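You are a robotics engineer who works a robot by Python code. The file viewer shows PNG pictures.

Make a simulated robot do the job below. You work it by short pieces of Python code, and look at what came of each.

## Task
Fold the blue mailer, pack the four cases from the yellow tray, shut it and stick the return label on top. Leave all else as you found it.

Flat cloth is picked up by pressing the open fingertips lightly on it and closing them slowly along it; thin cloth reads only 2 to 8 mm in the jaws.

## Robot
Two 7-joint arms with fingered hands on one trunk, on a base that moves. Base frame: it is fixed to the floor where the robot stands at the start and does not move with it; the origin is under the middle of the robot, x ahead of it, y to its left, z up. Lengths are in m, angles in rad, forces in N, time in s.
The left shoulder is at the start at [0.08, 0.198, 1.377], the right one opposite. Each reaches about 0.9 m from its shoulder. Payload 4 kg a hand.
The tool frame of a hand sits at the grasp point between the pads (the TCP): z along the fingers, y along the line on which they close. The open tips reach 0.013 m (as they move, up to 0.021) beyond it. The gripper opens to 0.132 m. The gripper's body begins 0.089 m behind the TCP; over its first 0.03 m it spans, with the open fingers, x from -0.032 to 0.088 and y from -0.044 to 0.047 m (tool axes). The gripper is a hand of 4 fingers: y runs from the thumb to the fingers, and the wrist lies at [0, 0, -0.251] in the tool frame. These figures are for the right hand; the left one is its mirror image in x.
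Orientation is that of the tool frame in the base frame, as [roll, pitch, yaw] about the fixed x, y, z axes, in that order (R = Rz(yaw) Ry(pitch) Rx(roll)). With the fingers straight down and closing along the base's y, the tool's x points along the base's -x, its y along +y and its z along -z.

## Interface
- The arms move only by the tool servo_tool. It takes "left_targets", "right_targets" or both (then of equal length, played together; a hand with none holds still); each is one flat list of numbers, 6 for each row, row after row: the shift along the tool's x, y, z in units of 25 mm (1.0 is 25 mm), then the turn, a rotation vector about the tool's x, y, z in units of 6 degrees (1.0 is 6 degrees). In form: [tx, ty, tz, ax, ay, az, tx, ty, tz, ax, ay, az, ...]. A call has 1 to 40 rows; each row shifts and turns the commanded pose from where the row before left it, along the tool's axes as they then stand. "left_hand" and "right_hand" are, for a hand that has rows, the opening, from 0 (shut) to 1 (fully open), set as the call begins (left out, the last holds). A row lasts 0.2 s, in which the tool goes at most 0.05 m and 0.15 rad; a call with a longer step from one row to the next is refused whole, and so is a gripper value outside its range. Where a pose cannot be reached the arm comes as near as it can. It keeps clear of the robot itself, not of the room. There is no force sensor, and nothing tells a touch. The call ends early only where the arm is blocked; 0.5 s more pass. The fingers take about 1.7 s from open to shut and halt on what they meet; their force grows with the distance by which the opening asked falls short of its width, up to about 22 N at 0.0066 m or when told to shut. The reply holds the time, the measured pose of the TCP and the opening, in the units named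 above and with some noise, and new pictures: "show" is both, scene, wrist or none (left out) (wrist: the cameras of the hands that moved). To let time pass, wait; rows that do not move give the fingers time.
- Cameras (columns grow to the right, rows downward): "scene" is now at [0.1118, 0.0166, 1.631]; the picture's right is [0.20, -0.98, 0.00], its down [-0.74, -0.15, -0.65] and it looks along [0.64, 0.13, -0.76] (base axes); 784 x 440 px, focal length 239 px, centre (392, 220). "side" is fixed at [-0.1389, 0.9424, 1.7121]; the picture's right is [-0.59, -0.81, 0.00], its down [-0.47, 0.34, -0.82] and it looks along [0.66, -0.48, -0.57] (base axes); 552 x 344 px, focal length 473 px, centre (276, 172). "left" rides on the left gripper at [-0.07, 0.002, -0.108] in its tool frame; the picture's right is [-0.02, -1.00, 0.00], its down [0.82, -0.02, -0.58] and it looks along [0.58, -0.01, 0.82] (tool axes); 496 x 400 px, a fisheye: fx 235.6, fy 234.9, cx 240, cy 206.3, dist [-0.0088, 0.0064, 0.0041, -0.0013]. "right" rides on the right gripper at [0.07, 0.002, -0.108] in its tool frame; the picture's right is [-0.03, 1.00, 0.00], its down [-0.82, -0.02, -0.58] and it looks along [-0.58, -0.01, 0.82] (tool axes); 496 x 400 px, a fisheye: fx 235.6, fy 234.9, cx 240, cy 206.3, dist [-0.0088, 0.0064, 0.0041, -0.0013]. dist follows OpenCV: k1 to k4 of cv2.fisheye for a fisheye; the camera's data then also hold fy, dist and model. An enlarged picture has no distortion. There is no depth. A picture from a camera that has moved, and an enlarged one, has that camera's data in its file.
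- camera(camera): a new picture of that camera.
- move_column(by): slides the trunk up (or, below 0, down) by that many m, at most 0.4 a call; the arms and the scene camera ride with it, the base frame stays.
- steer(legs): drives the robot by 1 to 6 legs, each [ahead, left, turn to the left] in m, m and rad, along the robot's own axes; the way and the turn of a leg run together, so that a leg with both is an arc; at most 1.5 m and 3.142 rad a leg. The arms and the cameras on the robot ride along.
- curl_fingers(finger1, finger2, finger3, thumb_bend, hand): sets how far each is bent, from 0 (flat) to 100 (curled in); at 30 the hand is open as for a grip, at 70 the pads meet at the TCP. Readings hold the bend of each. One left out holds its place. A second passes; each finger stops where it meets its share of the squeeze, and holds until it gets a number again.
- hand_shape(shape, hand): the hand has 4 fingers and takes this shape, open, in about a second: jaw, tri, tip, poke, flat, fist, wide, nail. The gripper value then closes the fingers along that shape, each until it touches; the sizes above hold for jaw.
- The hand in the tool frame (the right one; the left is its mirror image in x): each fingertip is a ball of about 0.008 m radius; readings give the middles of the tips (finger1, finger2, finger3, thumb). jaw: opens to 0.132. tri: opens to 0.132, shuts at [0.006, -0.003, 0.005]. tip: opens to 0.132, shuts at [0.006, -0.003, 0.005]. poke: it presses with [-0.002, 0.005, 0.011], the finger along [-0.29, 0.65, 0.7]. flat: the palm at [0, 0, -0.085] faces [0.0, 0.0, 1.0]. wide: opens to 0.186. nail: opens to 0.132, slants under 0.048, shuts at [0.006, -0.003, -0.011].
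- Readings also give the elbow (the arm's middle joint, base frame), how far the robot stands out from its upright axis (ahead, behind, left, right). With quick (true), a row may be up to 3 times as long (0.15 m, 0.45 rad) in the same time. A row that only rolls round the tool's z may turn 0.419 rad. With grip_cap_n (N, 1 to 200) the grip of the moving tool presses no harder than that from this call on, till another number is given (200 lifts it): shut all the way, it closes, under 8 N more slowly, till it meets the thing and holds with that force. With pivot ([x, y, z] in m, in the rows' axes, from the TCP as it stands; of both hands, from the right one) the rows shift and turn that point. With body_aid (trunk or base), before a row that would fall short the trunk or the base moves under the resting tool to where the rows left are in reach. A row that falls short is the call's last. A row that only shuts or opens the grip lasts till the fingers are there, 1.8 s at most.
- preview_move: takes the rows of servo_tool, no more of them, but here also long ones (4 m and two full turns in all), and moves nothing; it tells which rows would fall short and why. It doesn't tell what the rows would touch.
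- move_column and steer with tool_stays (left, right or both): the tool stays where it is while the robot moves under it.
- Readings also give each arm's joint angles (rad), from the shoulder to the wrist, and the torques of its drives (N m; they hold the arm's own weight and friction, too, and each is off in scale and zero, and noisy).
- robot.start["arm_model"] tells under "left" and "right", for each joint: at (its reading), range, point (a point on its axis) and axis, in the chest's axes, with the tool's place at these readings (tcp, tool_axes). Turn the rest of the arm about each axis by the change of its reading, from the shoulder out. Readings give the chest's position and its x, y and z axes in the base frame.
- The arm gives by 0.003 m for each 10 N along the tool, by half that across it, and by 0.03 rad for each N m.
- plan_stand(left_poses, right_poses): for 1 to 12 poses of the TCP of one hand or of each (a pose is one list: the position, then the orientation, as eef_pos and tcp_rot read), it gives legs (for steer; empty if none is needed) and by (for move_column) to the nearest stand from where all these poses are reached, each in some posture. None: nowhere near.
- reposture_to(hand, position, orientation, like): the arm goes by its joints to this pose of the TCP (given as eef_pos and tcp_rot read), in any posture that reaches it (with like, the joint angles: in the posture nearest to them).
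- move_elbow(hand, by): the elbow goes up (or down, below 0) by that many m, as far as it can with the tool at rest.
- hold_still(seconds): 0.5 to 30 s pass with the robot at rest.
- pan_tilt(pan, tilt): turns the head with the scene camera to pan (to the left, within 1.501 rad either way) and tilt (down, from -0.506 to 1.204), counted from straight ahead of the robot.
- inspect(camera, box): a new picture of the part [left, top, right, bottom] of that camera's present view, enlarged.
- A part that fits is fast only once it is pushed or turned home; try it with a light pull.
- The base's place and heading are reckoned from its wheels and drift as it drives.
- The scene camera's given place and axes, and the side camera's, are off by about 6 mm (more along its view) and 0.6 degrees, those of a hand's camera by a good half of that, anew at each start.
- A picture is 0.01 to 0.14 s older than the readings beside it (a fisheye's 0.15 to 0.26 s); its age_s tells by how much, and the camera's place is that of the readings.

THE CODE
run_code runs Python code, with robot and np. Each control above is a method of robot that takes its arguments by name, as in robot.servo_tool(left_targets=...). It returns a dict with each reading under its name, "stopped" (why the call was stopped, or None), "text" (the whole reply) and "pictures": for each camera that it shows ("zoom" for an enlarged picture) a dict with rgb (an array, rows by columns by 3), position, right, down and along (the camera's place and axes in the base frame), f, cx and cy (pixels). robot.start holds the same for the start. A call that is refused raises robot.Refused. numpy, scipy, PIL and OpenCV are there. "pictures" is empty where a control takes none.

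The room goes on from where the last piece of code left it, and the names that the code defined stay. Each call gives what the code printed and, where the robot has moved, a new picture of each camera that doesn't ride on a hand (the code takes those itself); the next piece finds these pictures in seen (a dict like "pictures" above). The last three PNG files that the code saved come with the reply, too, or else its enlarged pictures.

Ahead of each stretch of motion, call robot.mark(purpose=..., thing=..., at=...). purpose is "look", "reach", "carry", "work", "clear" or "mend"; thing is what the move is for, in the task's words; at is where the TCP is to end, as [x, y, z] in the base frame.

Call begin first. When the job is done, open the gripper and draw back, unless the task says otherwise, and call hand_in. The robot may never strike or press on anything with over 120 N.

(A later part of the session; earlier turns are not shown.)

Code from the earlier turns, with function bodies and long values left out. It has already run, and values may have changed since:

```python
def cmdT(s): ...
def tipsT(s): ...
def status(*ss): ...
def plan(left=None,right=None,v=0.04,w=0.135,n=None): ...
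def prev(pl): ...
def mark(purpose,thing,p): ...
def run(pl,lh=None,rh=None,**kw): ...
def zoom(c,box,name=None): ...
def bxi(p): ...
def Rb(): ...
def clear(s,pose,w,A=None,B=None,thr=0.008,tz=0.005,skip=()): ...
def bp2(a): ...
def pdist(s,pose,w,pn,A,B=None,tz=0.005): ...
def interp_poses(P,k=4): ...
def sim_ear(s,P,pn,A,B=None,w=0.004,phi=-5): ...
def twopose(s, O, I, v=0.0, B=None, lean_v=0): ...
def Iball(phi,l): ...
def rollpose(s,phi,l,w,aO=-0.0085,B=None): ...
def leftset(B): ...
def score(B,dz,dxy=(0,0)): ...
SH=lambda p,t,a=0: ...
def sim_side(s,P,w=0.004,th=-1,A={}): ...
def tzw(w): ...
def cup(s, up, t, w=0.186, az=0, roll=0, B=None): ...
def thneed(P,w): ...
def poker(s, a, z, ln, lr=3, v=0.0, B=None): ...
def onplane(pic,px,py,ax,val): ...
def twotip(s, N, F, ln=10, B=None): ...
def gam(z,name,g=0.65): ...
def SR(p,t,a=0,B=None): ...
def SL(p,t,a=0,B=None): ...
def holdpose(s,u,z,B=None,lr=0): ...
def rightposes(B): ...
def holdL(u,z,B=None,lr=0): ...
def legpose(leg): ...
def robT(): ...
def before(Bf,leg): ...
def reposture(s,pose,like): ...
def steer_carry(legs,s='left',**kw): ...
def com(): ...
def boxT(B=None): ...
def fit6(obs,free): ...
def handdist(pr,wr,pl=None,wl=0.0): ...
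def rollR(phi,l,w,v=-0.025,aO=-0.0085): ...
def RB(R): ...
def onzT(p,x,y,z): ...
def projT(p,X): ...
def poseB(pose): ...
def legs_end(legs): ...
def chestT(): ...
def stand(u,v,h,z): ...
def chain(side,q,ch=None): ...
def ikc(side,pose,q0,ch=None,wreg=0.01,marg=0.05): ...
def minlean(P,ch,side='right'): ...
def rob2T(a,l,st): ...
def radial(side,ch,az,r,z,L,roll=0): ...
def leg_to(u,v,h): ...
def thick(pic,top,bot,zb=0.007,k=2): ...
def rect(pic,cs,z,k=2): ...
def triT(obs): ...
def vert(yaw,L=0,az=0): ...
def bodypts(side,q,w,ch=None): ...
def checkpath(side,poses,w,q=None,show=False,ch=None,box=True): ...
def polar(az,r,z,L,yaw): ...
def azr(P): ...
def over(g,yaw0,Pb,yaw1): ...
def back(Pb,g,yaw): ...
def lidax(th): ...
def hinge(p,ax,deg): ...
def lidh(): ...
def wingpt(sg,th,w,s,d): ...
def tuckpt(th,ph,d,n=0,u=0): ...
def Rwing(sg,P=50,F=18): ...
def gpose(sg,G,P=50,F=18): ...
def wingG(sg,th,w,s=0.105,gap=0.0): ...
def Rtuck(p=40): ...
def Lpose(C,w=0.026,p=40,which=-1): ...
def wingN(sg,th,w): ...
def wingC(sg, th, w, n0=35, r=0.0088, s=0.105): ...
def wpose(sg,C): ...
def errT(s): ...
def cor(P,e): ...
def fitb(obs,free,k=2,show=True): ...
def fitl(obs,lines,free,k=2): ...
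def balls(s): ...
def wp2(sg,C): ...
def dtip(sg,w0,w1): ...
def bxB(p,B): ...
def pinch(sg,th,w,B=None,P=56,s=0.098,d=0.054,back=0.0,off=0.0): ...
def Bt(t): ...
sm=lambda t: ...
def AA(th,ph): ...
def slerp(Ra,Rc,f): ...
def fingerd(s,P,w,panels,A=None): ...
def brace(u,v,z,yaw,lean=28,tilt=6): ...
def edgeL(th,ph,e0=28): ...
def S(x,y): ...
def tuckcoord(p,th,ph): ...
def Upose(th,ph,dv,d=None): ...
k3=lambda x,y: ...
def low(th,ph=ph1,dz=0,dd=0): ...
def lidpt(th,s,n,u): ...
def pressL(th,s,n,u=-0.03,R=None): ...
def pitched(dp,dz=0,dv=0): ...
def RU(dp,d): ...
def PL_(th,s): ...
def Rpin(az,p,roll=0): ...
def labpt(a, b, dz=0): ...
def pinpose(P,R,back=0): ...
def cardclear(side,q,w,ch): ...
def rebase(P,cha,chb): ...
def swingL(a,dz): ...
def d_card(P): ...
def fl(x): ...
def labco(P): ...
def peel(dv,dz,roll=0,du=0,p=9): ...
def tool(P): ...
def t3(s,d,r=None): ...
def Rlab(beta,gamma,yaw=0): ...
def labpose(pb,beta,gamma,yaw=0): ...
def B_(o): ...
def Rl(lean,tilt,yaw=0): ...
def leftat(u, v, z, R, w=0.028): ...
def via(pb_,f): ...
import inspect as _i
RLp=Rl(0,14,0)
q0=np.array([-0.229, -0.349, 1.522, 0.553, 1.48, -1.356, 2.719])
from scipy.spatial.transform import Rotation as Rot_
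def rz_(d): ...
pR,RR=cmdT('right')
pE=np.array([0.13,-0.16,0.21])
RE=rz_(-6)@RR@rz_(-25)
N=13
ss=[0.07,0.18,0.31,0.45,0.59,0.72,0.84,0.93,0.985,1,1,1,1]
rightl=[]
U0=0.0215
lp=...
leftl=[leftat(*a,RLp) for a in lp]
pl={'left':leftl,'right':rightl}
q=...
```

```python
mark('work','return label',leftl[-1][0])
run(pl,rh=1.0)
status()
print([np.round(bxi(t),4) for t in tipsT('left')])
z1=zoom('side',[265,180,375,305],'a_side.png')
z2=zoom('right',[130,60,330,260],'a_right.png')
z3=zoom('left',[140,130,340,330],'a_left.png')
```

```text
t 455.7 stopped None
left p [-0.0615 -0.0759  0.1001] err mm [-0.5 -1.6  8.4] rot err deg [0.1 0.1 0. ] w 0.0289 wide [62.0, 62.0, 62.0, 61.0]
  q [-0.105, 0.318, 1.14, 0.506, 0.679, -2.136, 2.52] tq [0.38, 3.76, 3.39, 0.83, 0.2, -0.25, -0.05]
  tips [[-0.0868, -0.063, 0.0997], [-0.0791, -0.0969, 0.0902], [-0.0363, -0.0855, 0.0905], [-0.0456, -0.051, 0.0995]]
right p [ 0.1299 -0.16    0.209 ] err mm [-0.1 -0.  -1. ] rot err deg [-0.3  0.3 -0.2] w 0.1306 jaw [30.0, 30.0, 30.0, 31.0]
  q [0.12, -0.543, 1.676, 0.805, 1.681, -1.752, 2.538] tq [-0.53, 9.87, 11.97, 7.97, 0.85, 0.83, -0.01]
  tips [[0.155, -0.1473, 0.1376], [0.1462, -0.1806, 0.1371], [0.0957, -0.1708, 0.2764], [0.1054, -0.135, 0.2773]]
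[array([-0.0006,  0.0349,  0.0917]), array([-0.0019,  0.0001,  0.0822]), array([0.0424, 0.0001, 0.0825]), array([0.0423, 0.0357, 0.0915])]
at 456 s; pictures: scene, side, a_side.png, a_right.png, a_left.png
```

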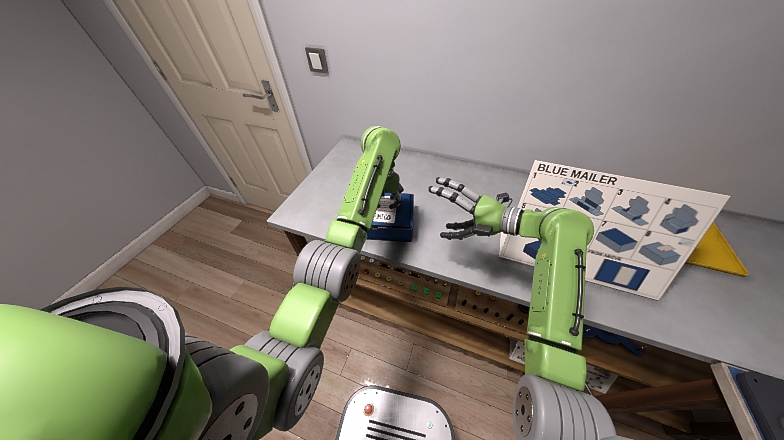

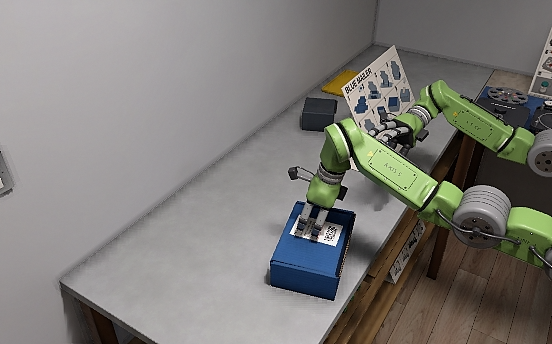

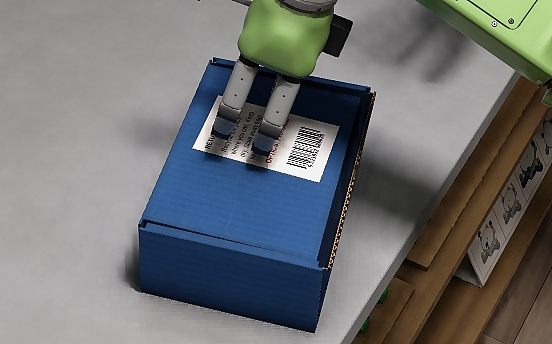

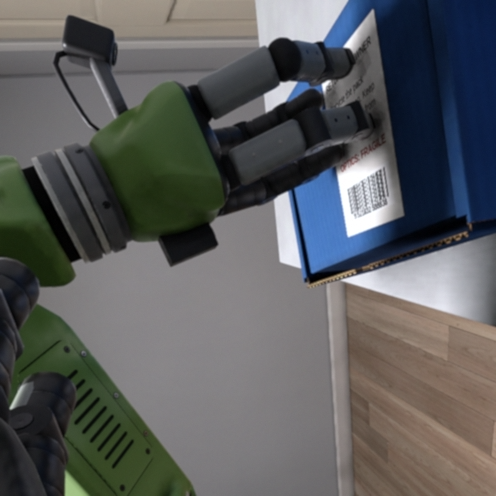

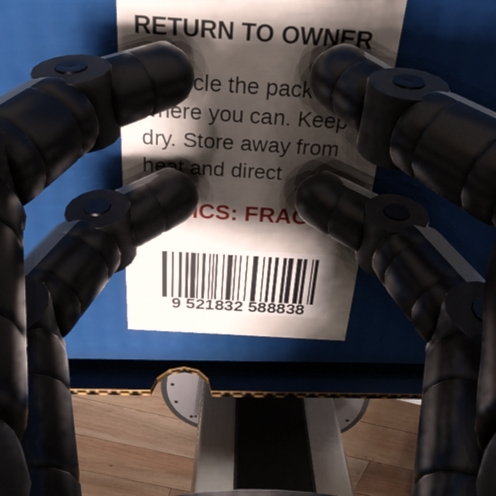

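```python
U1=0.0205
lp=[(U0,0.001,0.083),(U0,-0.002,0.091),(U1,-0.014,0.096),(U1,-0.029,0.096),(U1,-0.038,0.091),(U1,-0.040,0.085),(U1,-0.040,0.081),(U1,-0.040,0.078),(U1,-0.040,0.0755),(U1,-0.040,0.0735),(U1,-0.040,0.0730),(U1,-0.040,0.0730),(U1,-0.040,0.0730)]
leftl=[leftat(*a,RLp) for a in lp]
pl={'left':leftl}
t=prev(pl); print(t)
if t.startswith('every'):
    mark('work','return label',leftl[-1][0])
    run(pl)
    status()
    print([np.round(bxi(t),4) for t in tipsT('left')])
    z1=zoom('side',[265,180,375,305],'a_side.png')
    z2=zoom('right',[200,40,360,200],'a_right.png')
    z3=zoom('left',[140,100,340,300],'a_left.png')
```

```text
every row is in reach
left fingertips at the last pose, as now bent (base frame): [[0.49, 0.375, 0.944], [0.462, 0.355, 0.935], [0.487, 0.32, 0.935], [0.517, 0.341, 0.944]]
t 458.8 stopped None
left p [-0.0518 -0.1166  0.099 ] err mm [-0.5 -2.5  8.8] rot err deg [ 0.1  0.1 -0.1] w 0.0289 wide [62.0, 62.0, 62.0, 61.0]
  q [-0.12, 0.093, 1.332, 0.579, 0.716, -2.199, 2.569] tq [0.25, 2.42, 3.39, 0.42, 0.34, -0.24, -0.14]
  tips [[-0.0771, -0.1036, 0.0986], [-0.0695, -0.1376, 0.0891], [-0.0267, -0.1262, 0.0894], [-0.0359, -0.0917, 0.0984]]
right p [ 0.13   -0.1595  0.2093] err mm [-0.   0.5 -0.7] rot err deg [-0.3  0.2 -0.2] w 0.1306 jaw [30.0, 30.0, 30.0, 31.0]
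  q [0.122, -0.539, 1.674, 0.803, 1.681, -1.752, 2.538] tq [-0.62, 9.71, 11.95, 8.06, 0.85, 0.78, -0.03]
  tips [[0.1552, -0.1469, 0.138], [0.1464, -0.1801, 0.1374], [0.0956, -0.1703, 0.2766], [0.1053, -0.1345, 0.2775]]
[array([-0.0017, -0.0069,  0.0906]), array([-0.0031, -0.0417,  0.0811]), array([ 0.0412, -0.0418,  0.0814]), array([ 0.0412, -0.0061,  0.0904])]
at 459 s; pictures: scene, side, a_side.png, a_right.png, a_left.png
```

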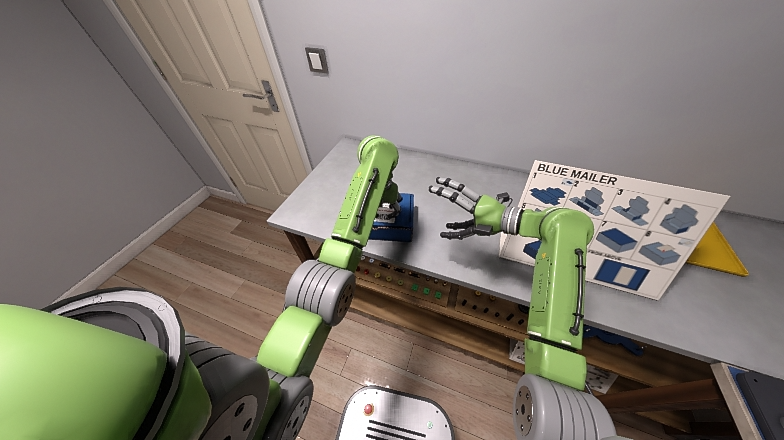

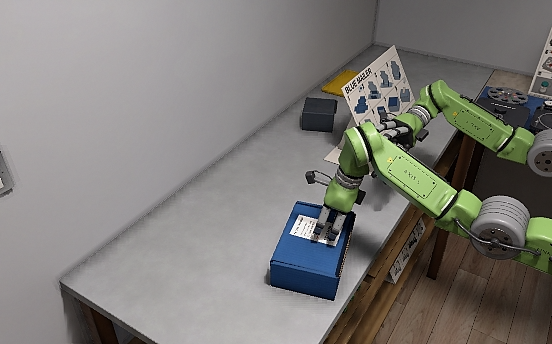

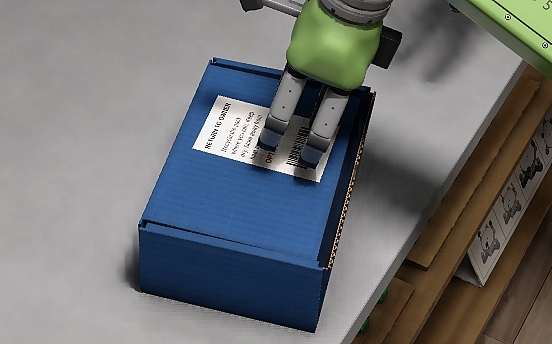

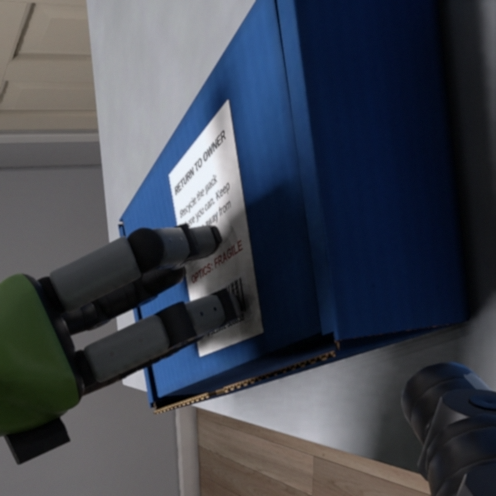

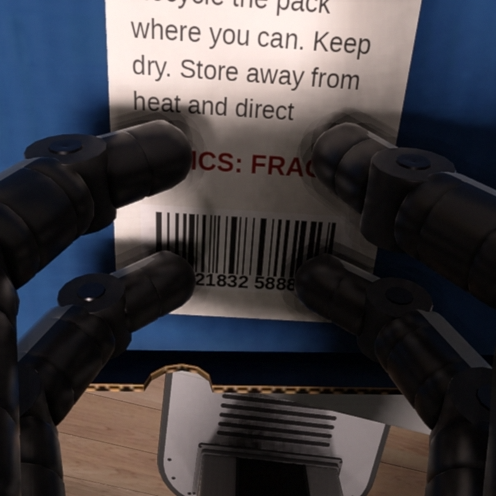

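```python
def labcorn():
    z=zoom('side',[275,200,355,260],'a_side.png'); return z
zb=zoom('side',[280,205,350,255],'b_side0.png')
zr0=zoom('right',[200,40,360,200],'b_right0.png')
def zc(v): return np.interp(v,[-0.042,0.0,0.04],[0.0815,0.0826,0.0842])
lp=[(U1,-0.041,0.0765),(U1,-0.041,0.0788),(U1,-0.037,zc(-0.037)-0.0026),(U1,-0.031,zc(-0.031)-0.0026),(U1,-0.024,zc(-0.024)-0.0026)]
leftl=[leftat(*a,RLp) for a in lp]
pl={'left':leftl}
t=prev(pl); print(t)
if t.startswith('every'):
    mark('work','return label',leftat(U1,0.045,0.082,RLp)[0])
    run(pl)
    status('left')
    print([np.round(bxi(t),4) for t in tipsT('left')])
    zb1=zoom('side',[280,205,350,255],'b_side1.png')
    zr1=zoom('right',[200,40,360,200],'b_right1.png')
    z3=zoom('left',[140,100,340,300],'a_left.png')
```

```text
every row is in reach
left fingertips at the last pose, as now bent (base frame): [[0.503, 0.384, 0.95], [0.475, 0.364, 0.941], [0.5, 0.33, 0.941], [0.53, 0.35, 0.95]]
t 460.1 stopped None
left p [-0.0544 -0.1011  0.1009] err mm [ 1.  -2.4  4.3] rot err deg [-0.3  0.   0. ] w 0.0286 wide [62.0, 61.0, 61.0, 61.0]
  q [-0.113, 0.176, 1.279, 0.532, 0.707, -2.182, 2.553] tq [0.68, 6.06, 8.5, 4.92, -0.17, 0.13, -0.13]
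  tips [[-0.0798, -0.0881, 0.1004], [-0.072, -0.1222, 0.0911], [-0.029, -0.1105, 0.0913], [-0.0385, -0.0762, 0.1002]]
[array([-0.0002,  0.0088,  0.0924]), array([-0.0015, -0.0261,  0.0831]), array([ 0.043 , -0.026 ,  0.0833]), array([0.0427, 0.0096, 0.0922])]
at 460 s; pictures: scene, side, b_side1.png, b_right1.png, a_left.png
```

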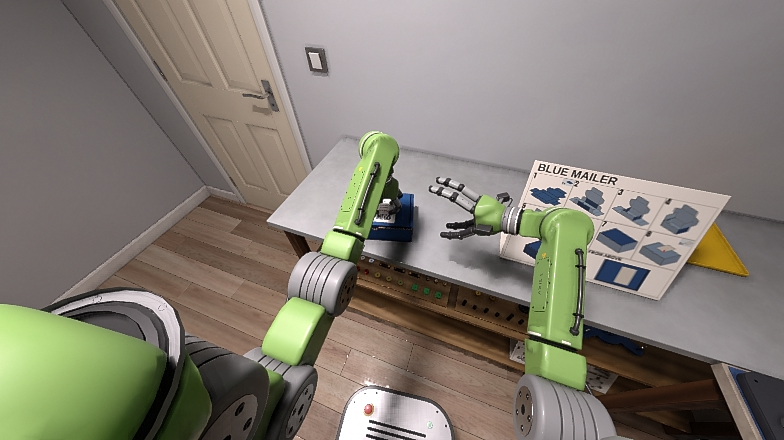

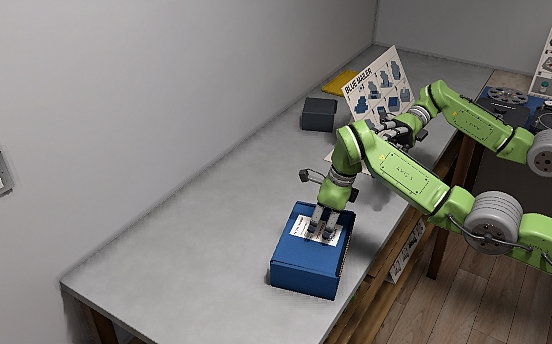

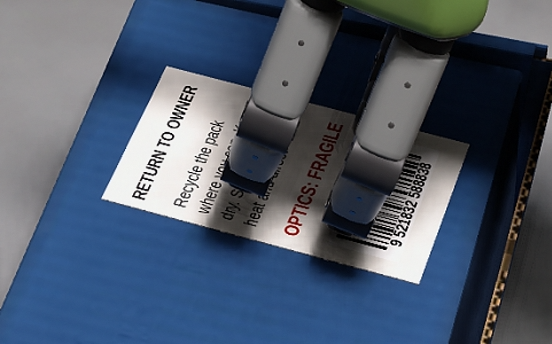

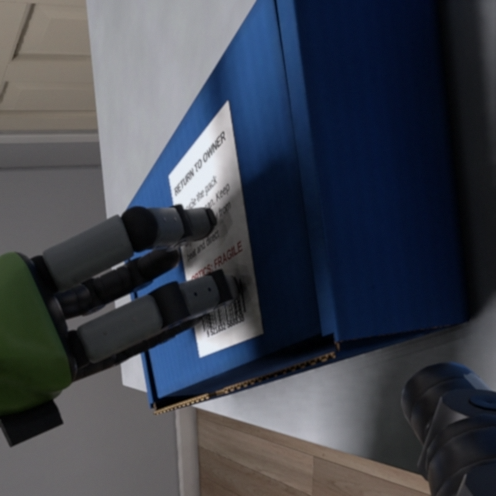

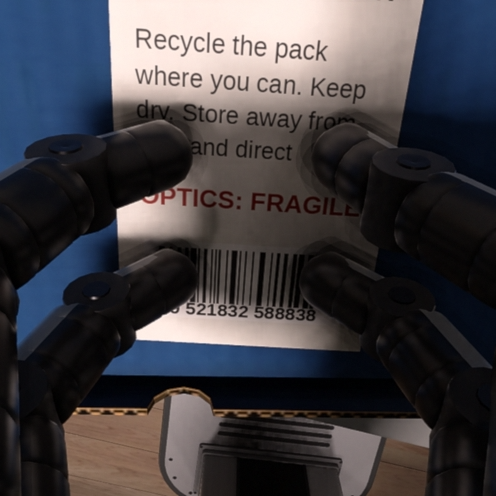

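```python
def zc(v): return np.interp(v,[-0.042,0.0,0.04,0.06],[0.0822,0.0836,0.0850,0.0857])
vs=[-0.017,-0.007,0.004,0.015,0.026,0.036,0.044]
lp=[(U1,v,zc(v)-0.0036) for v in vs]+[(U1,0.050,0.0860),(U1-0.002,0.054,0.097),(U1-0.008,0.055,0.112)]
leftl=[leftat(*a,RLp) for a in lp]
pl={'left':leftl}
t=prev(pl); print(t)
if t.startswith('every'):
    mark('work','return label',leftl[-1][0])
    run(pl)
    status('left')
    zb1=zoom('side',[265,190,365,300],'b_side1.png')
    zr1=zoom('right',[200,40,360,200],'b_right1.png')
    z3=zoom('left',[130,150,350,370],'a_left.png')
```

```text
every row is in reach
left fingertips at the last pose, as now bent (base frame): [[0.562, 0.437, 0.983], [0.533, 0.417, 0.974], [0.56, 0.381, 0.973], [0.588, 0.403, 0.983]]
t 462.6 stopped None
left p [-0.0841 -0.0262  0.1282] err mm [-0.4 -1.8 -1. ] rot err deg [-0.   0.2 -0.1] w 0.0289 wide [62.0, 61.0, 61.0, 61.0]
  q [-0.068, 0.644, 0.93, 0.351, 0.653, -2.073, 2.452] tq [0.19, 11.13, 11.04, 6.44, -0.09, 0.08, -0.09]
  tips [[-0.1094, -0.0132, 0.1278], [-0.1017, -0.0472, 0.1184], [-0.0581, -0.0361, 0.1192], [-0.0681, -0.0013, 0.1275]]
at 463 s; pictures: scene, side, b_side1.png, b_right1.png, a_left.png
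```

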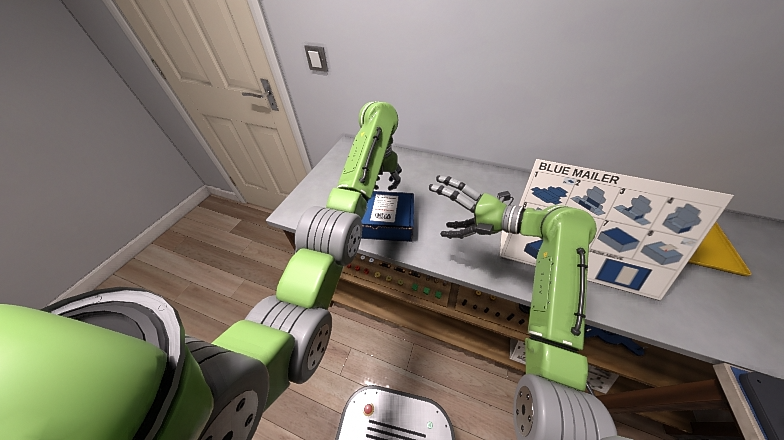

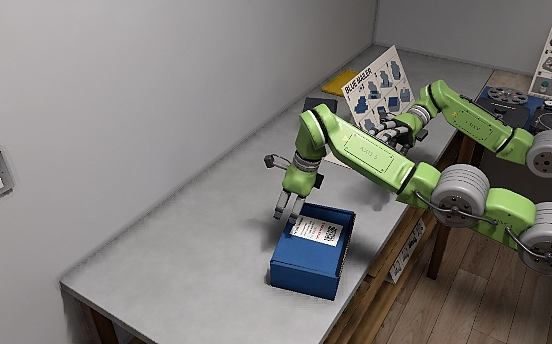

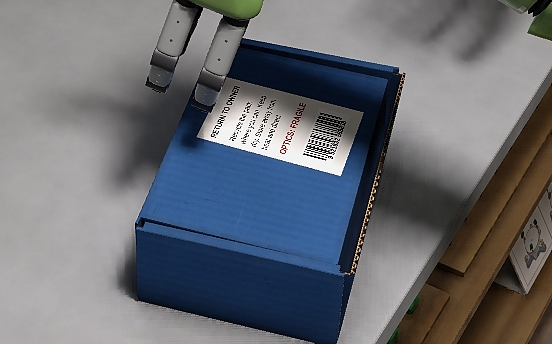

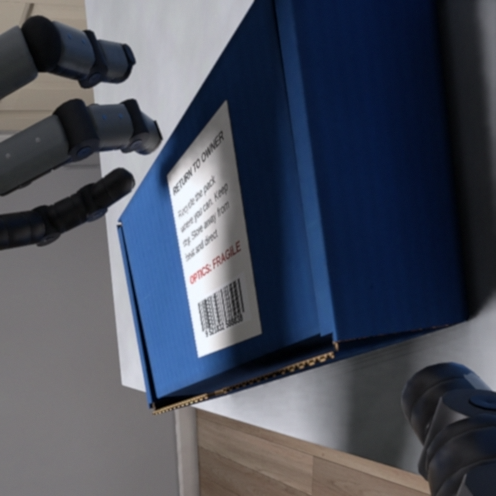

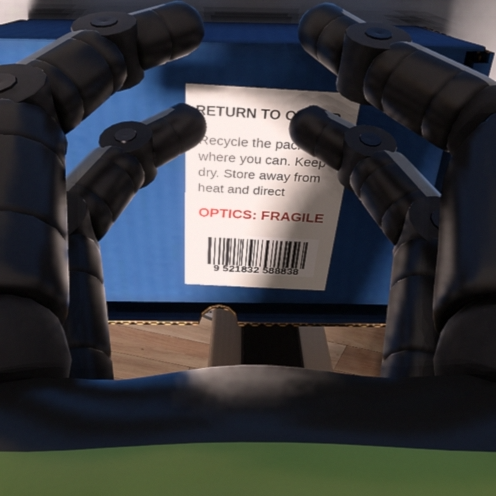

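```python
pL,RL_=cmdT('left')
qL=np.array([-0.068, 0.644, 0.93, 0.351, 0.653, -2.073, 2.452])
print(robot.start['arm_model']['left']['range'])
for tilt in (14,30,45):
  for tgt in ([-0.20,-0.05,0.24],[-0.24,-0.07,0.24],[-0.26,-0.04,0.26]):
    Rn=Rl(0,tilt,0)
    q,ep,er=ikc('left',(np.array(tgt),Rn),qL)
    print(tilt,tgt,np.round(q,2),round(float(ep),3),round(float(er),1),'wrist',np.round(np.array(tgt)+Rn@[0,0,-0.251],3))
```

```text
[[-1.8675, 1.8675], [-1.15192, 2.16421], [-0.45379, 1.65806], [0.03491, 2.56563], [-2.86234, 2.86234], [-2.86234, 2.86234], [-3.00197, 3.00197]]
14 [-0.2, -0.05, 0.24] [ 0.14  0.87  0.98  0.21  0.84 -2.29  2.39] 0.0 0.0 wrist [-0.184 -0.109  0.484]
14 [-0.24, -0.07, 0.24] [ 0.22  0.83  1.02  0.22  0.87 -2.31  2.33] 0.0 0.0 wrist [-0.224 -0.129  0.484]
14 [-0.26, -0.04, 0.26] [ 0.23  1.12  0.7   0.2   0.82 -2.23  2.26] 0.0 0.0 wrist [-0.244 -0.099  0.504]
30 [-0.2, -0.05, 0.24] [ 0.14  0.46  1.19  0.59  0.74 -2.12  2.28] 0.0 0.0 wrist [-0.168 -0.171  0.457]
30 [-0.24, -0.07, 0.24] [ 0.23  0.43  1.21  0.61  0.8  -2.14  2.23] 0.0 0.0 wrist [-0.208 -0.191  0.457]
30 [-0.26, -0.04, 0.26] [ 0.25  0.66  1.05  0.5   0.77 -2.08  2.17] 0.0 0.0 wrist [-0.228 -0.161  0.477]
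45 [-0.2, -0.05, 0.24] [ 0.15  0.19  1.16  0.98  0.62 -1.88  2.15] 0.0 0.0 wrist [-0.154 -0.221  0.417]
45 [-0.24, -0.07, 0.24] [ 0.25  0.17  1.17  1.01  0.7  -1.9   2.09] 0.0 0.0 wrist [-0.194 -0.241  0.417]
45 [-0.26, -0.04, 0.26] [ 0.26  0.35  1.11  0.84  0.68 -1.85  2.05] 0.0 0.0 wrist [-0.214 -0.211  0.437]
at 463 s; pictures: none, as the robot has not moved
```

```python
pE=np.array([-0.24,-0.06,0.24]); RE=Rl(0,35,0)
ss=[0.06,0.17,0.31,0.46,0.61,0.75,0.87,0.96,1.0]
leftl=[(pL+(pE-pL)*s+np.array([0.012,0,0.02])*np.sin(np.pi*s),slerp(RL_,RE,s)) for s in ss]
pl={'left':leftl}
t=prev(pl); print(t)
if t.startswith('every'):
    mark('clear','blue mailer',pE)
    run(pl,lh=1.0)
    status()
    zb1=zoom('side',[255,185,375,310],'c_side.png')
    zs=zoom('scene',[335,175,435,255],'c_scene.png')
    zr1=zoom('right',[200,20,380,200],'c_right.png')
```

```text
every row is in reach
left fingertips at the last pose, as now bent (base frame): [[0.471, 0.569, 1.101], [0.447, 0.552, 1.08], [0.473, 0.517, 1.08], [0.497, 0.535, 1.101]]
t 464.9 stopped None
left p [-0.2419 -0.0619  0.2382] err mm [-1.9 -1.9 -1.8] rot err deg [ 0.1  0.2 -0.2] w 0.1853 wide [2.0, 3.0, 3.0, 0.0]
  q [0.234, 0.34, 1.264, 0.646, 0.73, -2.005, 2.143] tq [0.12, 9.01, 11.33, 6.78, 0.04, 0.32, -0.11]
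  tips [[-0.342, -0.0808, 0.2591], [-0.3339, -0.1091, 0.2384], [-0.1375, -0.0575, 0.2371], [-0.1461, -0.028, 0.2602]]
right p [ 0.1286 -0.159   0.209 ] err mm [-1.4  1.  -1. ] rot err deg [-0.3  0.2 -0.2] w 0.1306 jaw [30.0, 30.0, 30.0, 31.0]
  q [0.122, -0.543, 1.684, 0.808, 1.682, -1.759, 2.55] tq [-0.43, 9.05, 12.15, 8.4, 0.88, 0.84, -0.06]
  tips [[0.1538, -0.1463, 0.1377], [0.145, -0.1796, 0.1371], [0.0942, -0.1697, 0.2763], [0.1039, -0.1339, 0.2772]]
at 465 s; pictures: scene, side, c_side.png, c_scene.png, c_right.png
```

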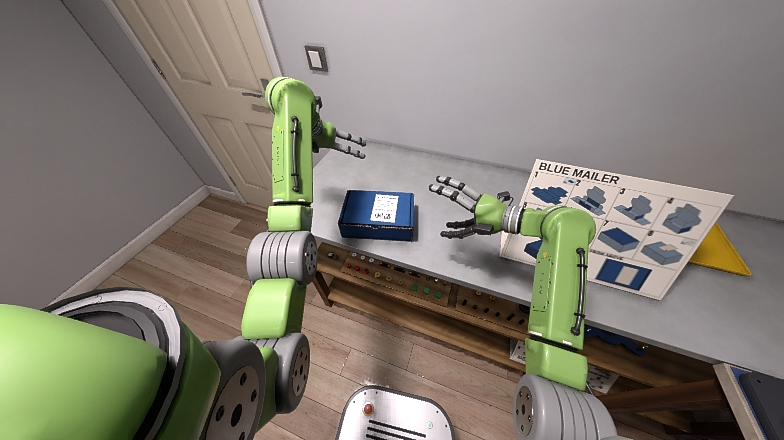

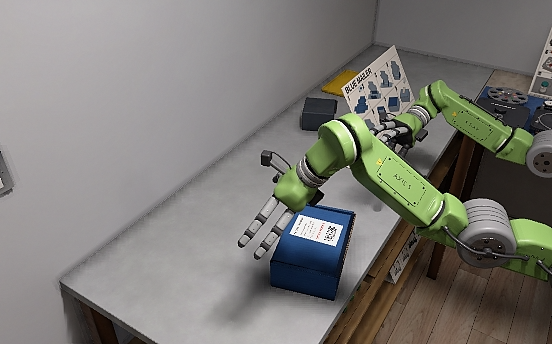

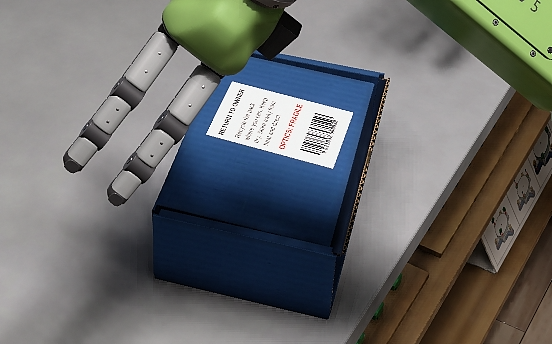

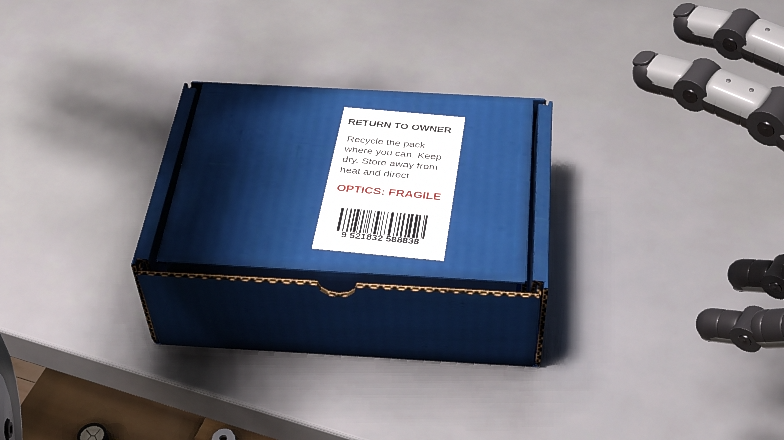

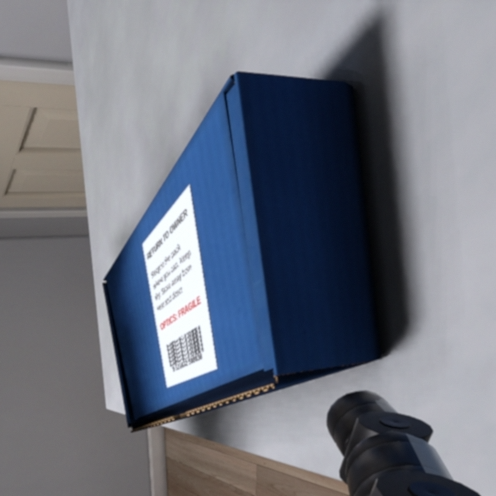

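```python
za=zoom('scene',[580,220,700,305],'d_card.png')
zb_=zoom('side',[285,40,425,140],'d_side.png')
zc_=zoom('scene',[660,200,784,290],'d_tray.png')
for nm,(x,y) in dict(farL=(344,107),farR=(465,117),nearL=(312,249),nearR=(444,261),boxFL=(133,266),boxFR=(546,293),boxBL=(186,82),boxBR=(552,100)).items():
    print(nm,np.round(onplane(zs,x,y,2,0.0755),4))
```

```text
farL [-0.0119  0.061   0.0755]
farR [0.0645 0.0576 0.0755]
nearL [-0.0163 -0.0575  0.0755]
nearR [ 0.0594 -0.0608  0.0755]
boxFL [-0.1154 -0.0775  0.0755]
boxFR [ 0.1174 -0.0798  0.0755]
boxBL [-0.1156  0.0766  0.0755]
boxBR [0.1185 0.0772 0.0755]
at 465 s; pictures: d_card.png, d_side.png, d_tray.png
```

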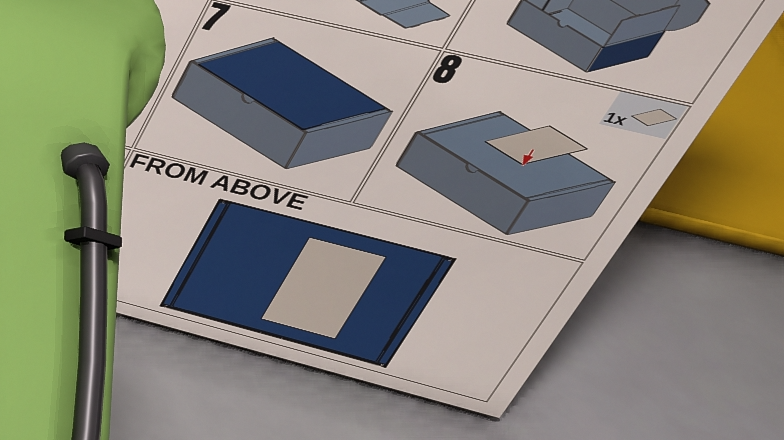

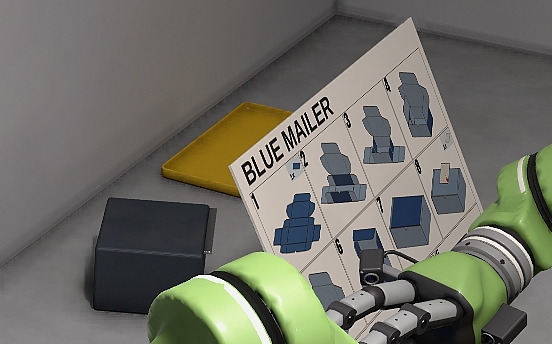

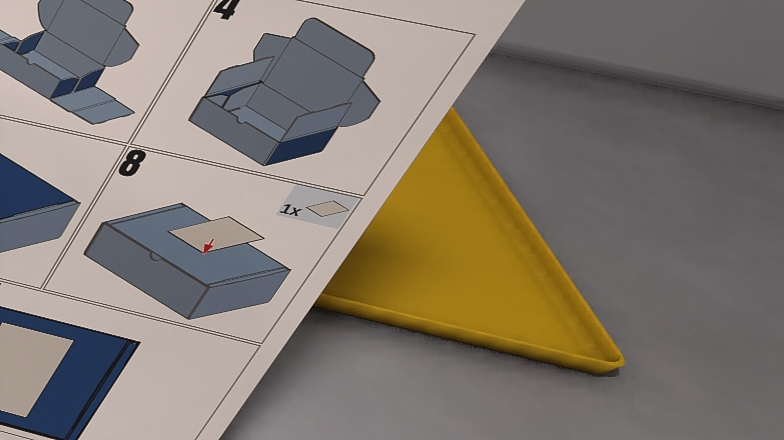

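```python
import cv2
src=np.float32([[220,199],[456,258],[385,367],[161,305]])
dst=np.float32([[-0.117,0.078],[0.117,0.078],[0.117,-0.078],[-0.117,-0.078]])
H=cv2.getPerspectiveTransform(src,dst)
lab=cv2.perspectiveTransform(np.float32([[[309,238],[385,257],[336,338],[262,318]]]),H)[0]
print(np.round(lab,4),'centre',np.round(lab.mean(0),4))
mine=np.array([onplane(zs,x,y,2,0.0755)[:2] for x,y in [(344,107),(465,117),(444,261),(312,249)]])
boxc=np.array([onplane(zs,x,y,2,0.0755)[:2] for x,y in [(186,82),(552,100),(546,293),(133,266)]])
print('mine centre',np.round(mine.mean(0)-boxc.mean(0),4))
```

```text
[[-0.0173  0.0575]
 [ 0.0578  0.0578]
 [ 0.0593 -0.0584]
 [-0.0167 -0.0587]] centre [ 0.0208 -0.0004]
mine centre [0.0227 0.001 ]
at 465 s; pictures: none, as the robot has not moved
```

Request:
hand_in()

```text
Handed in.
```

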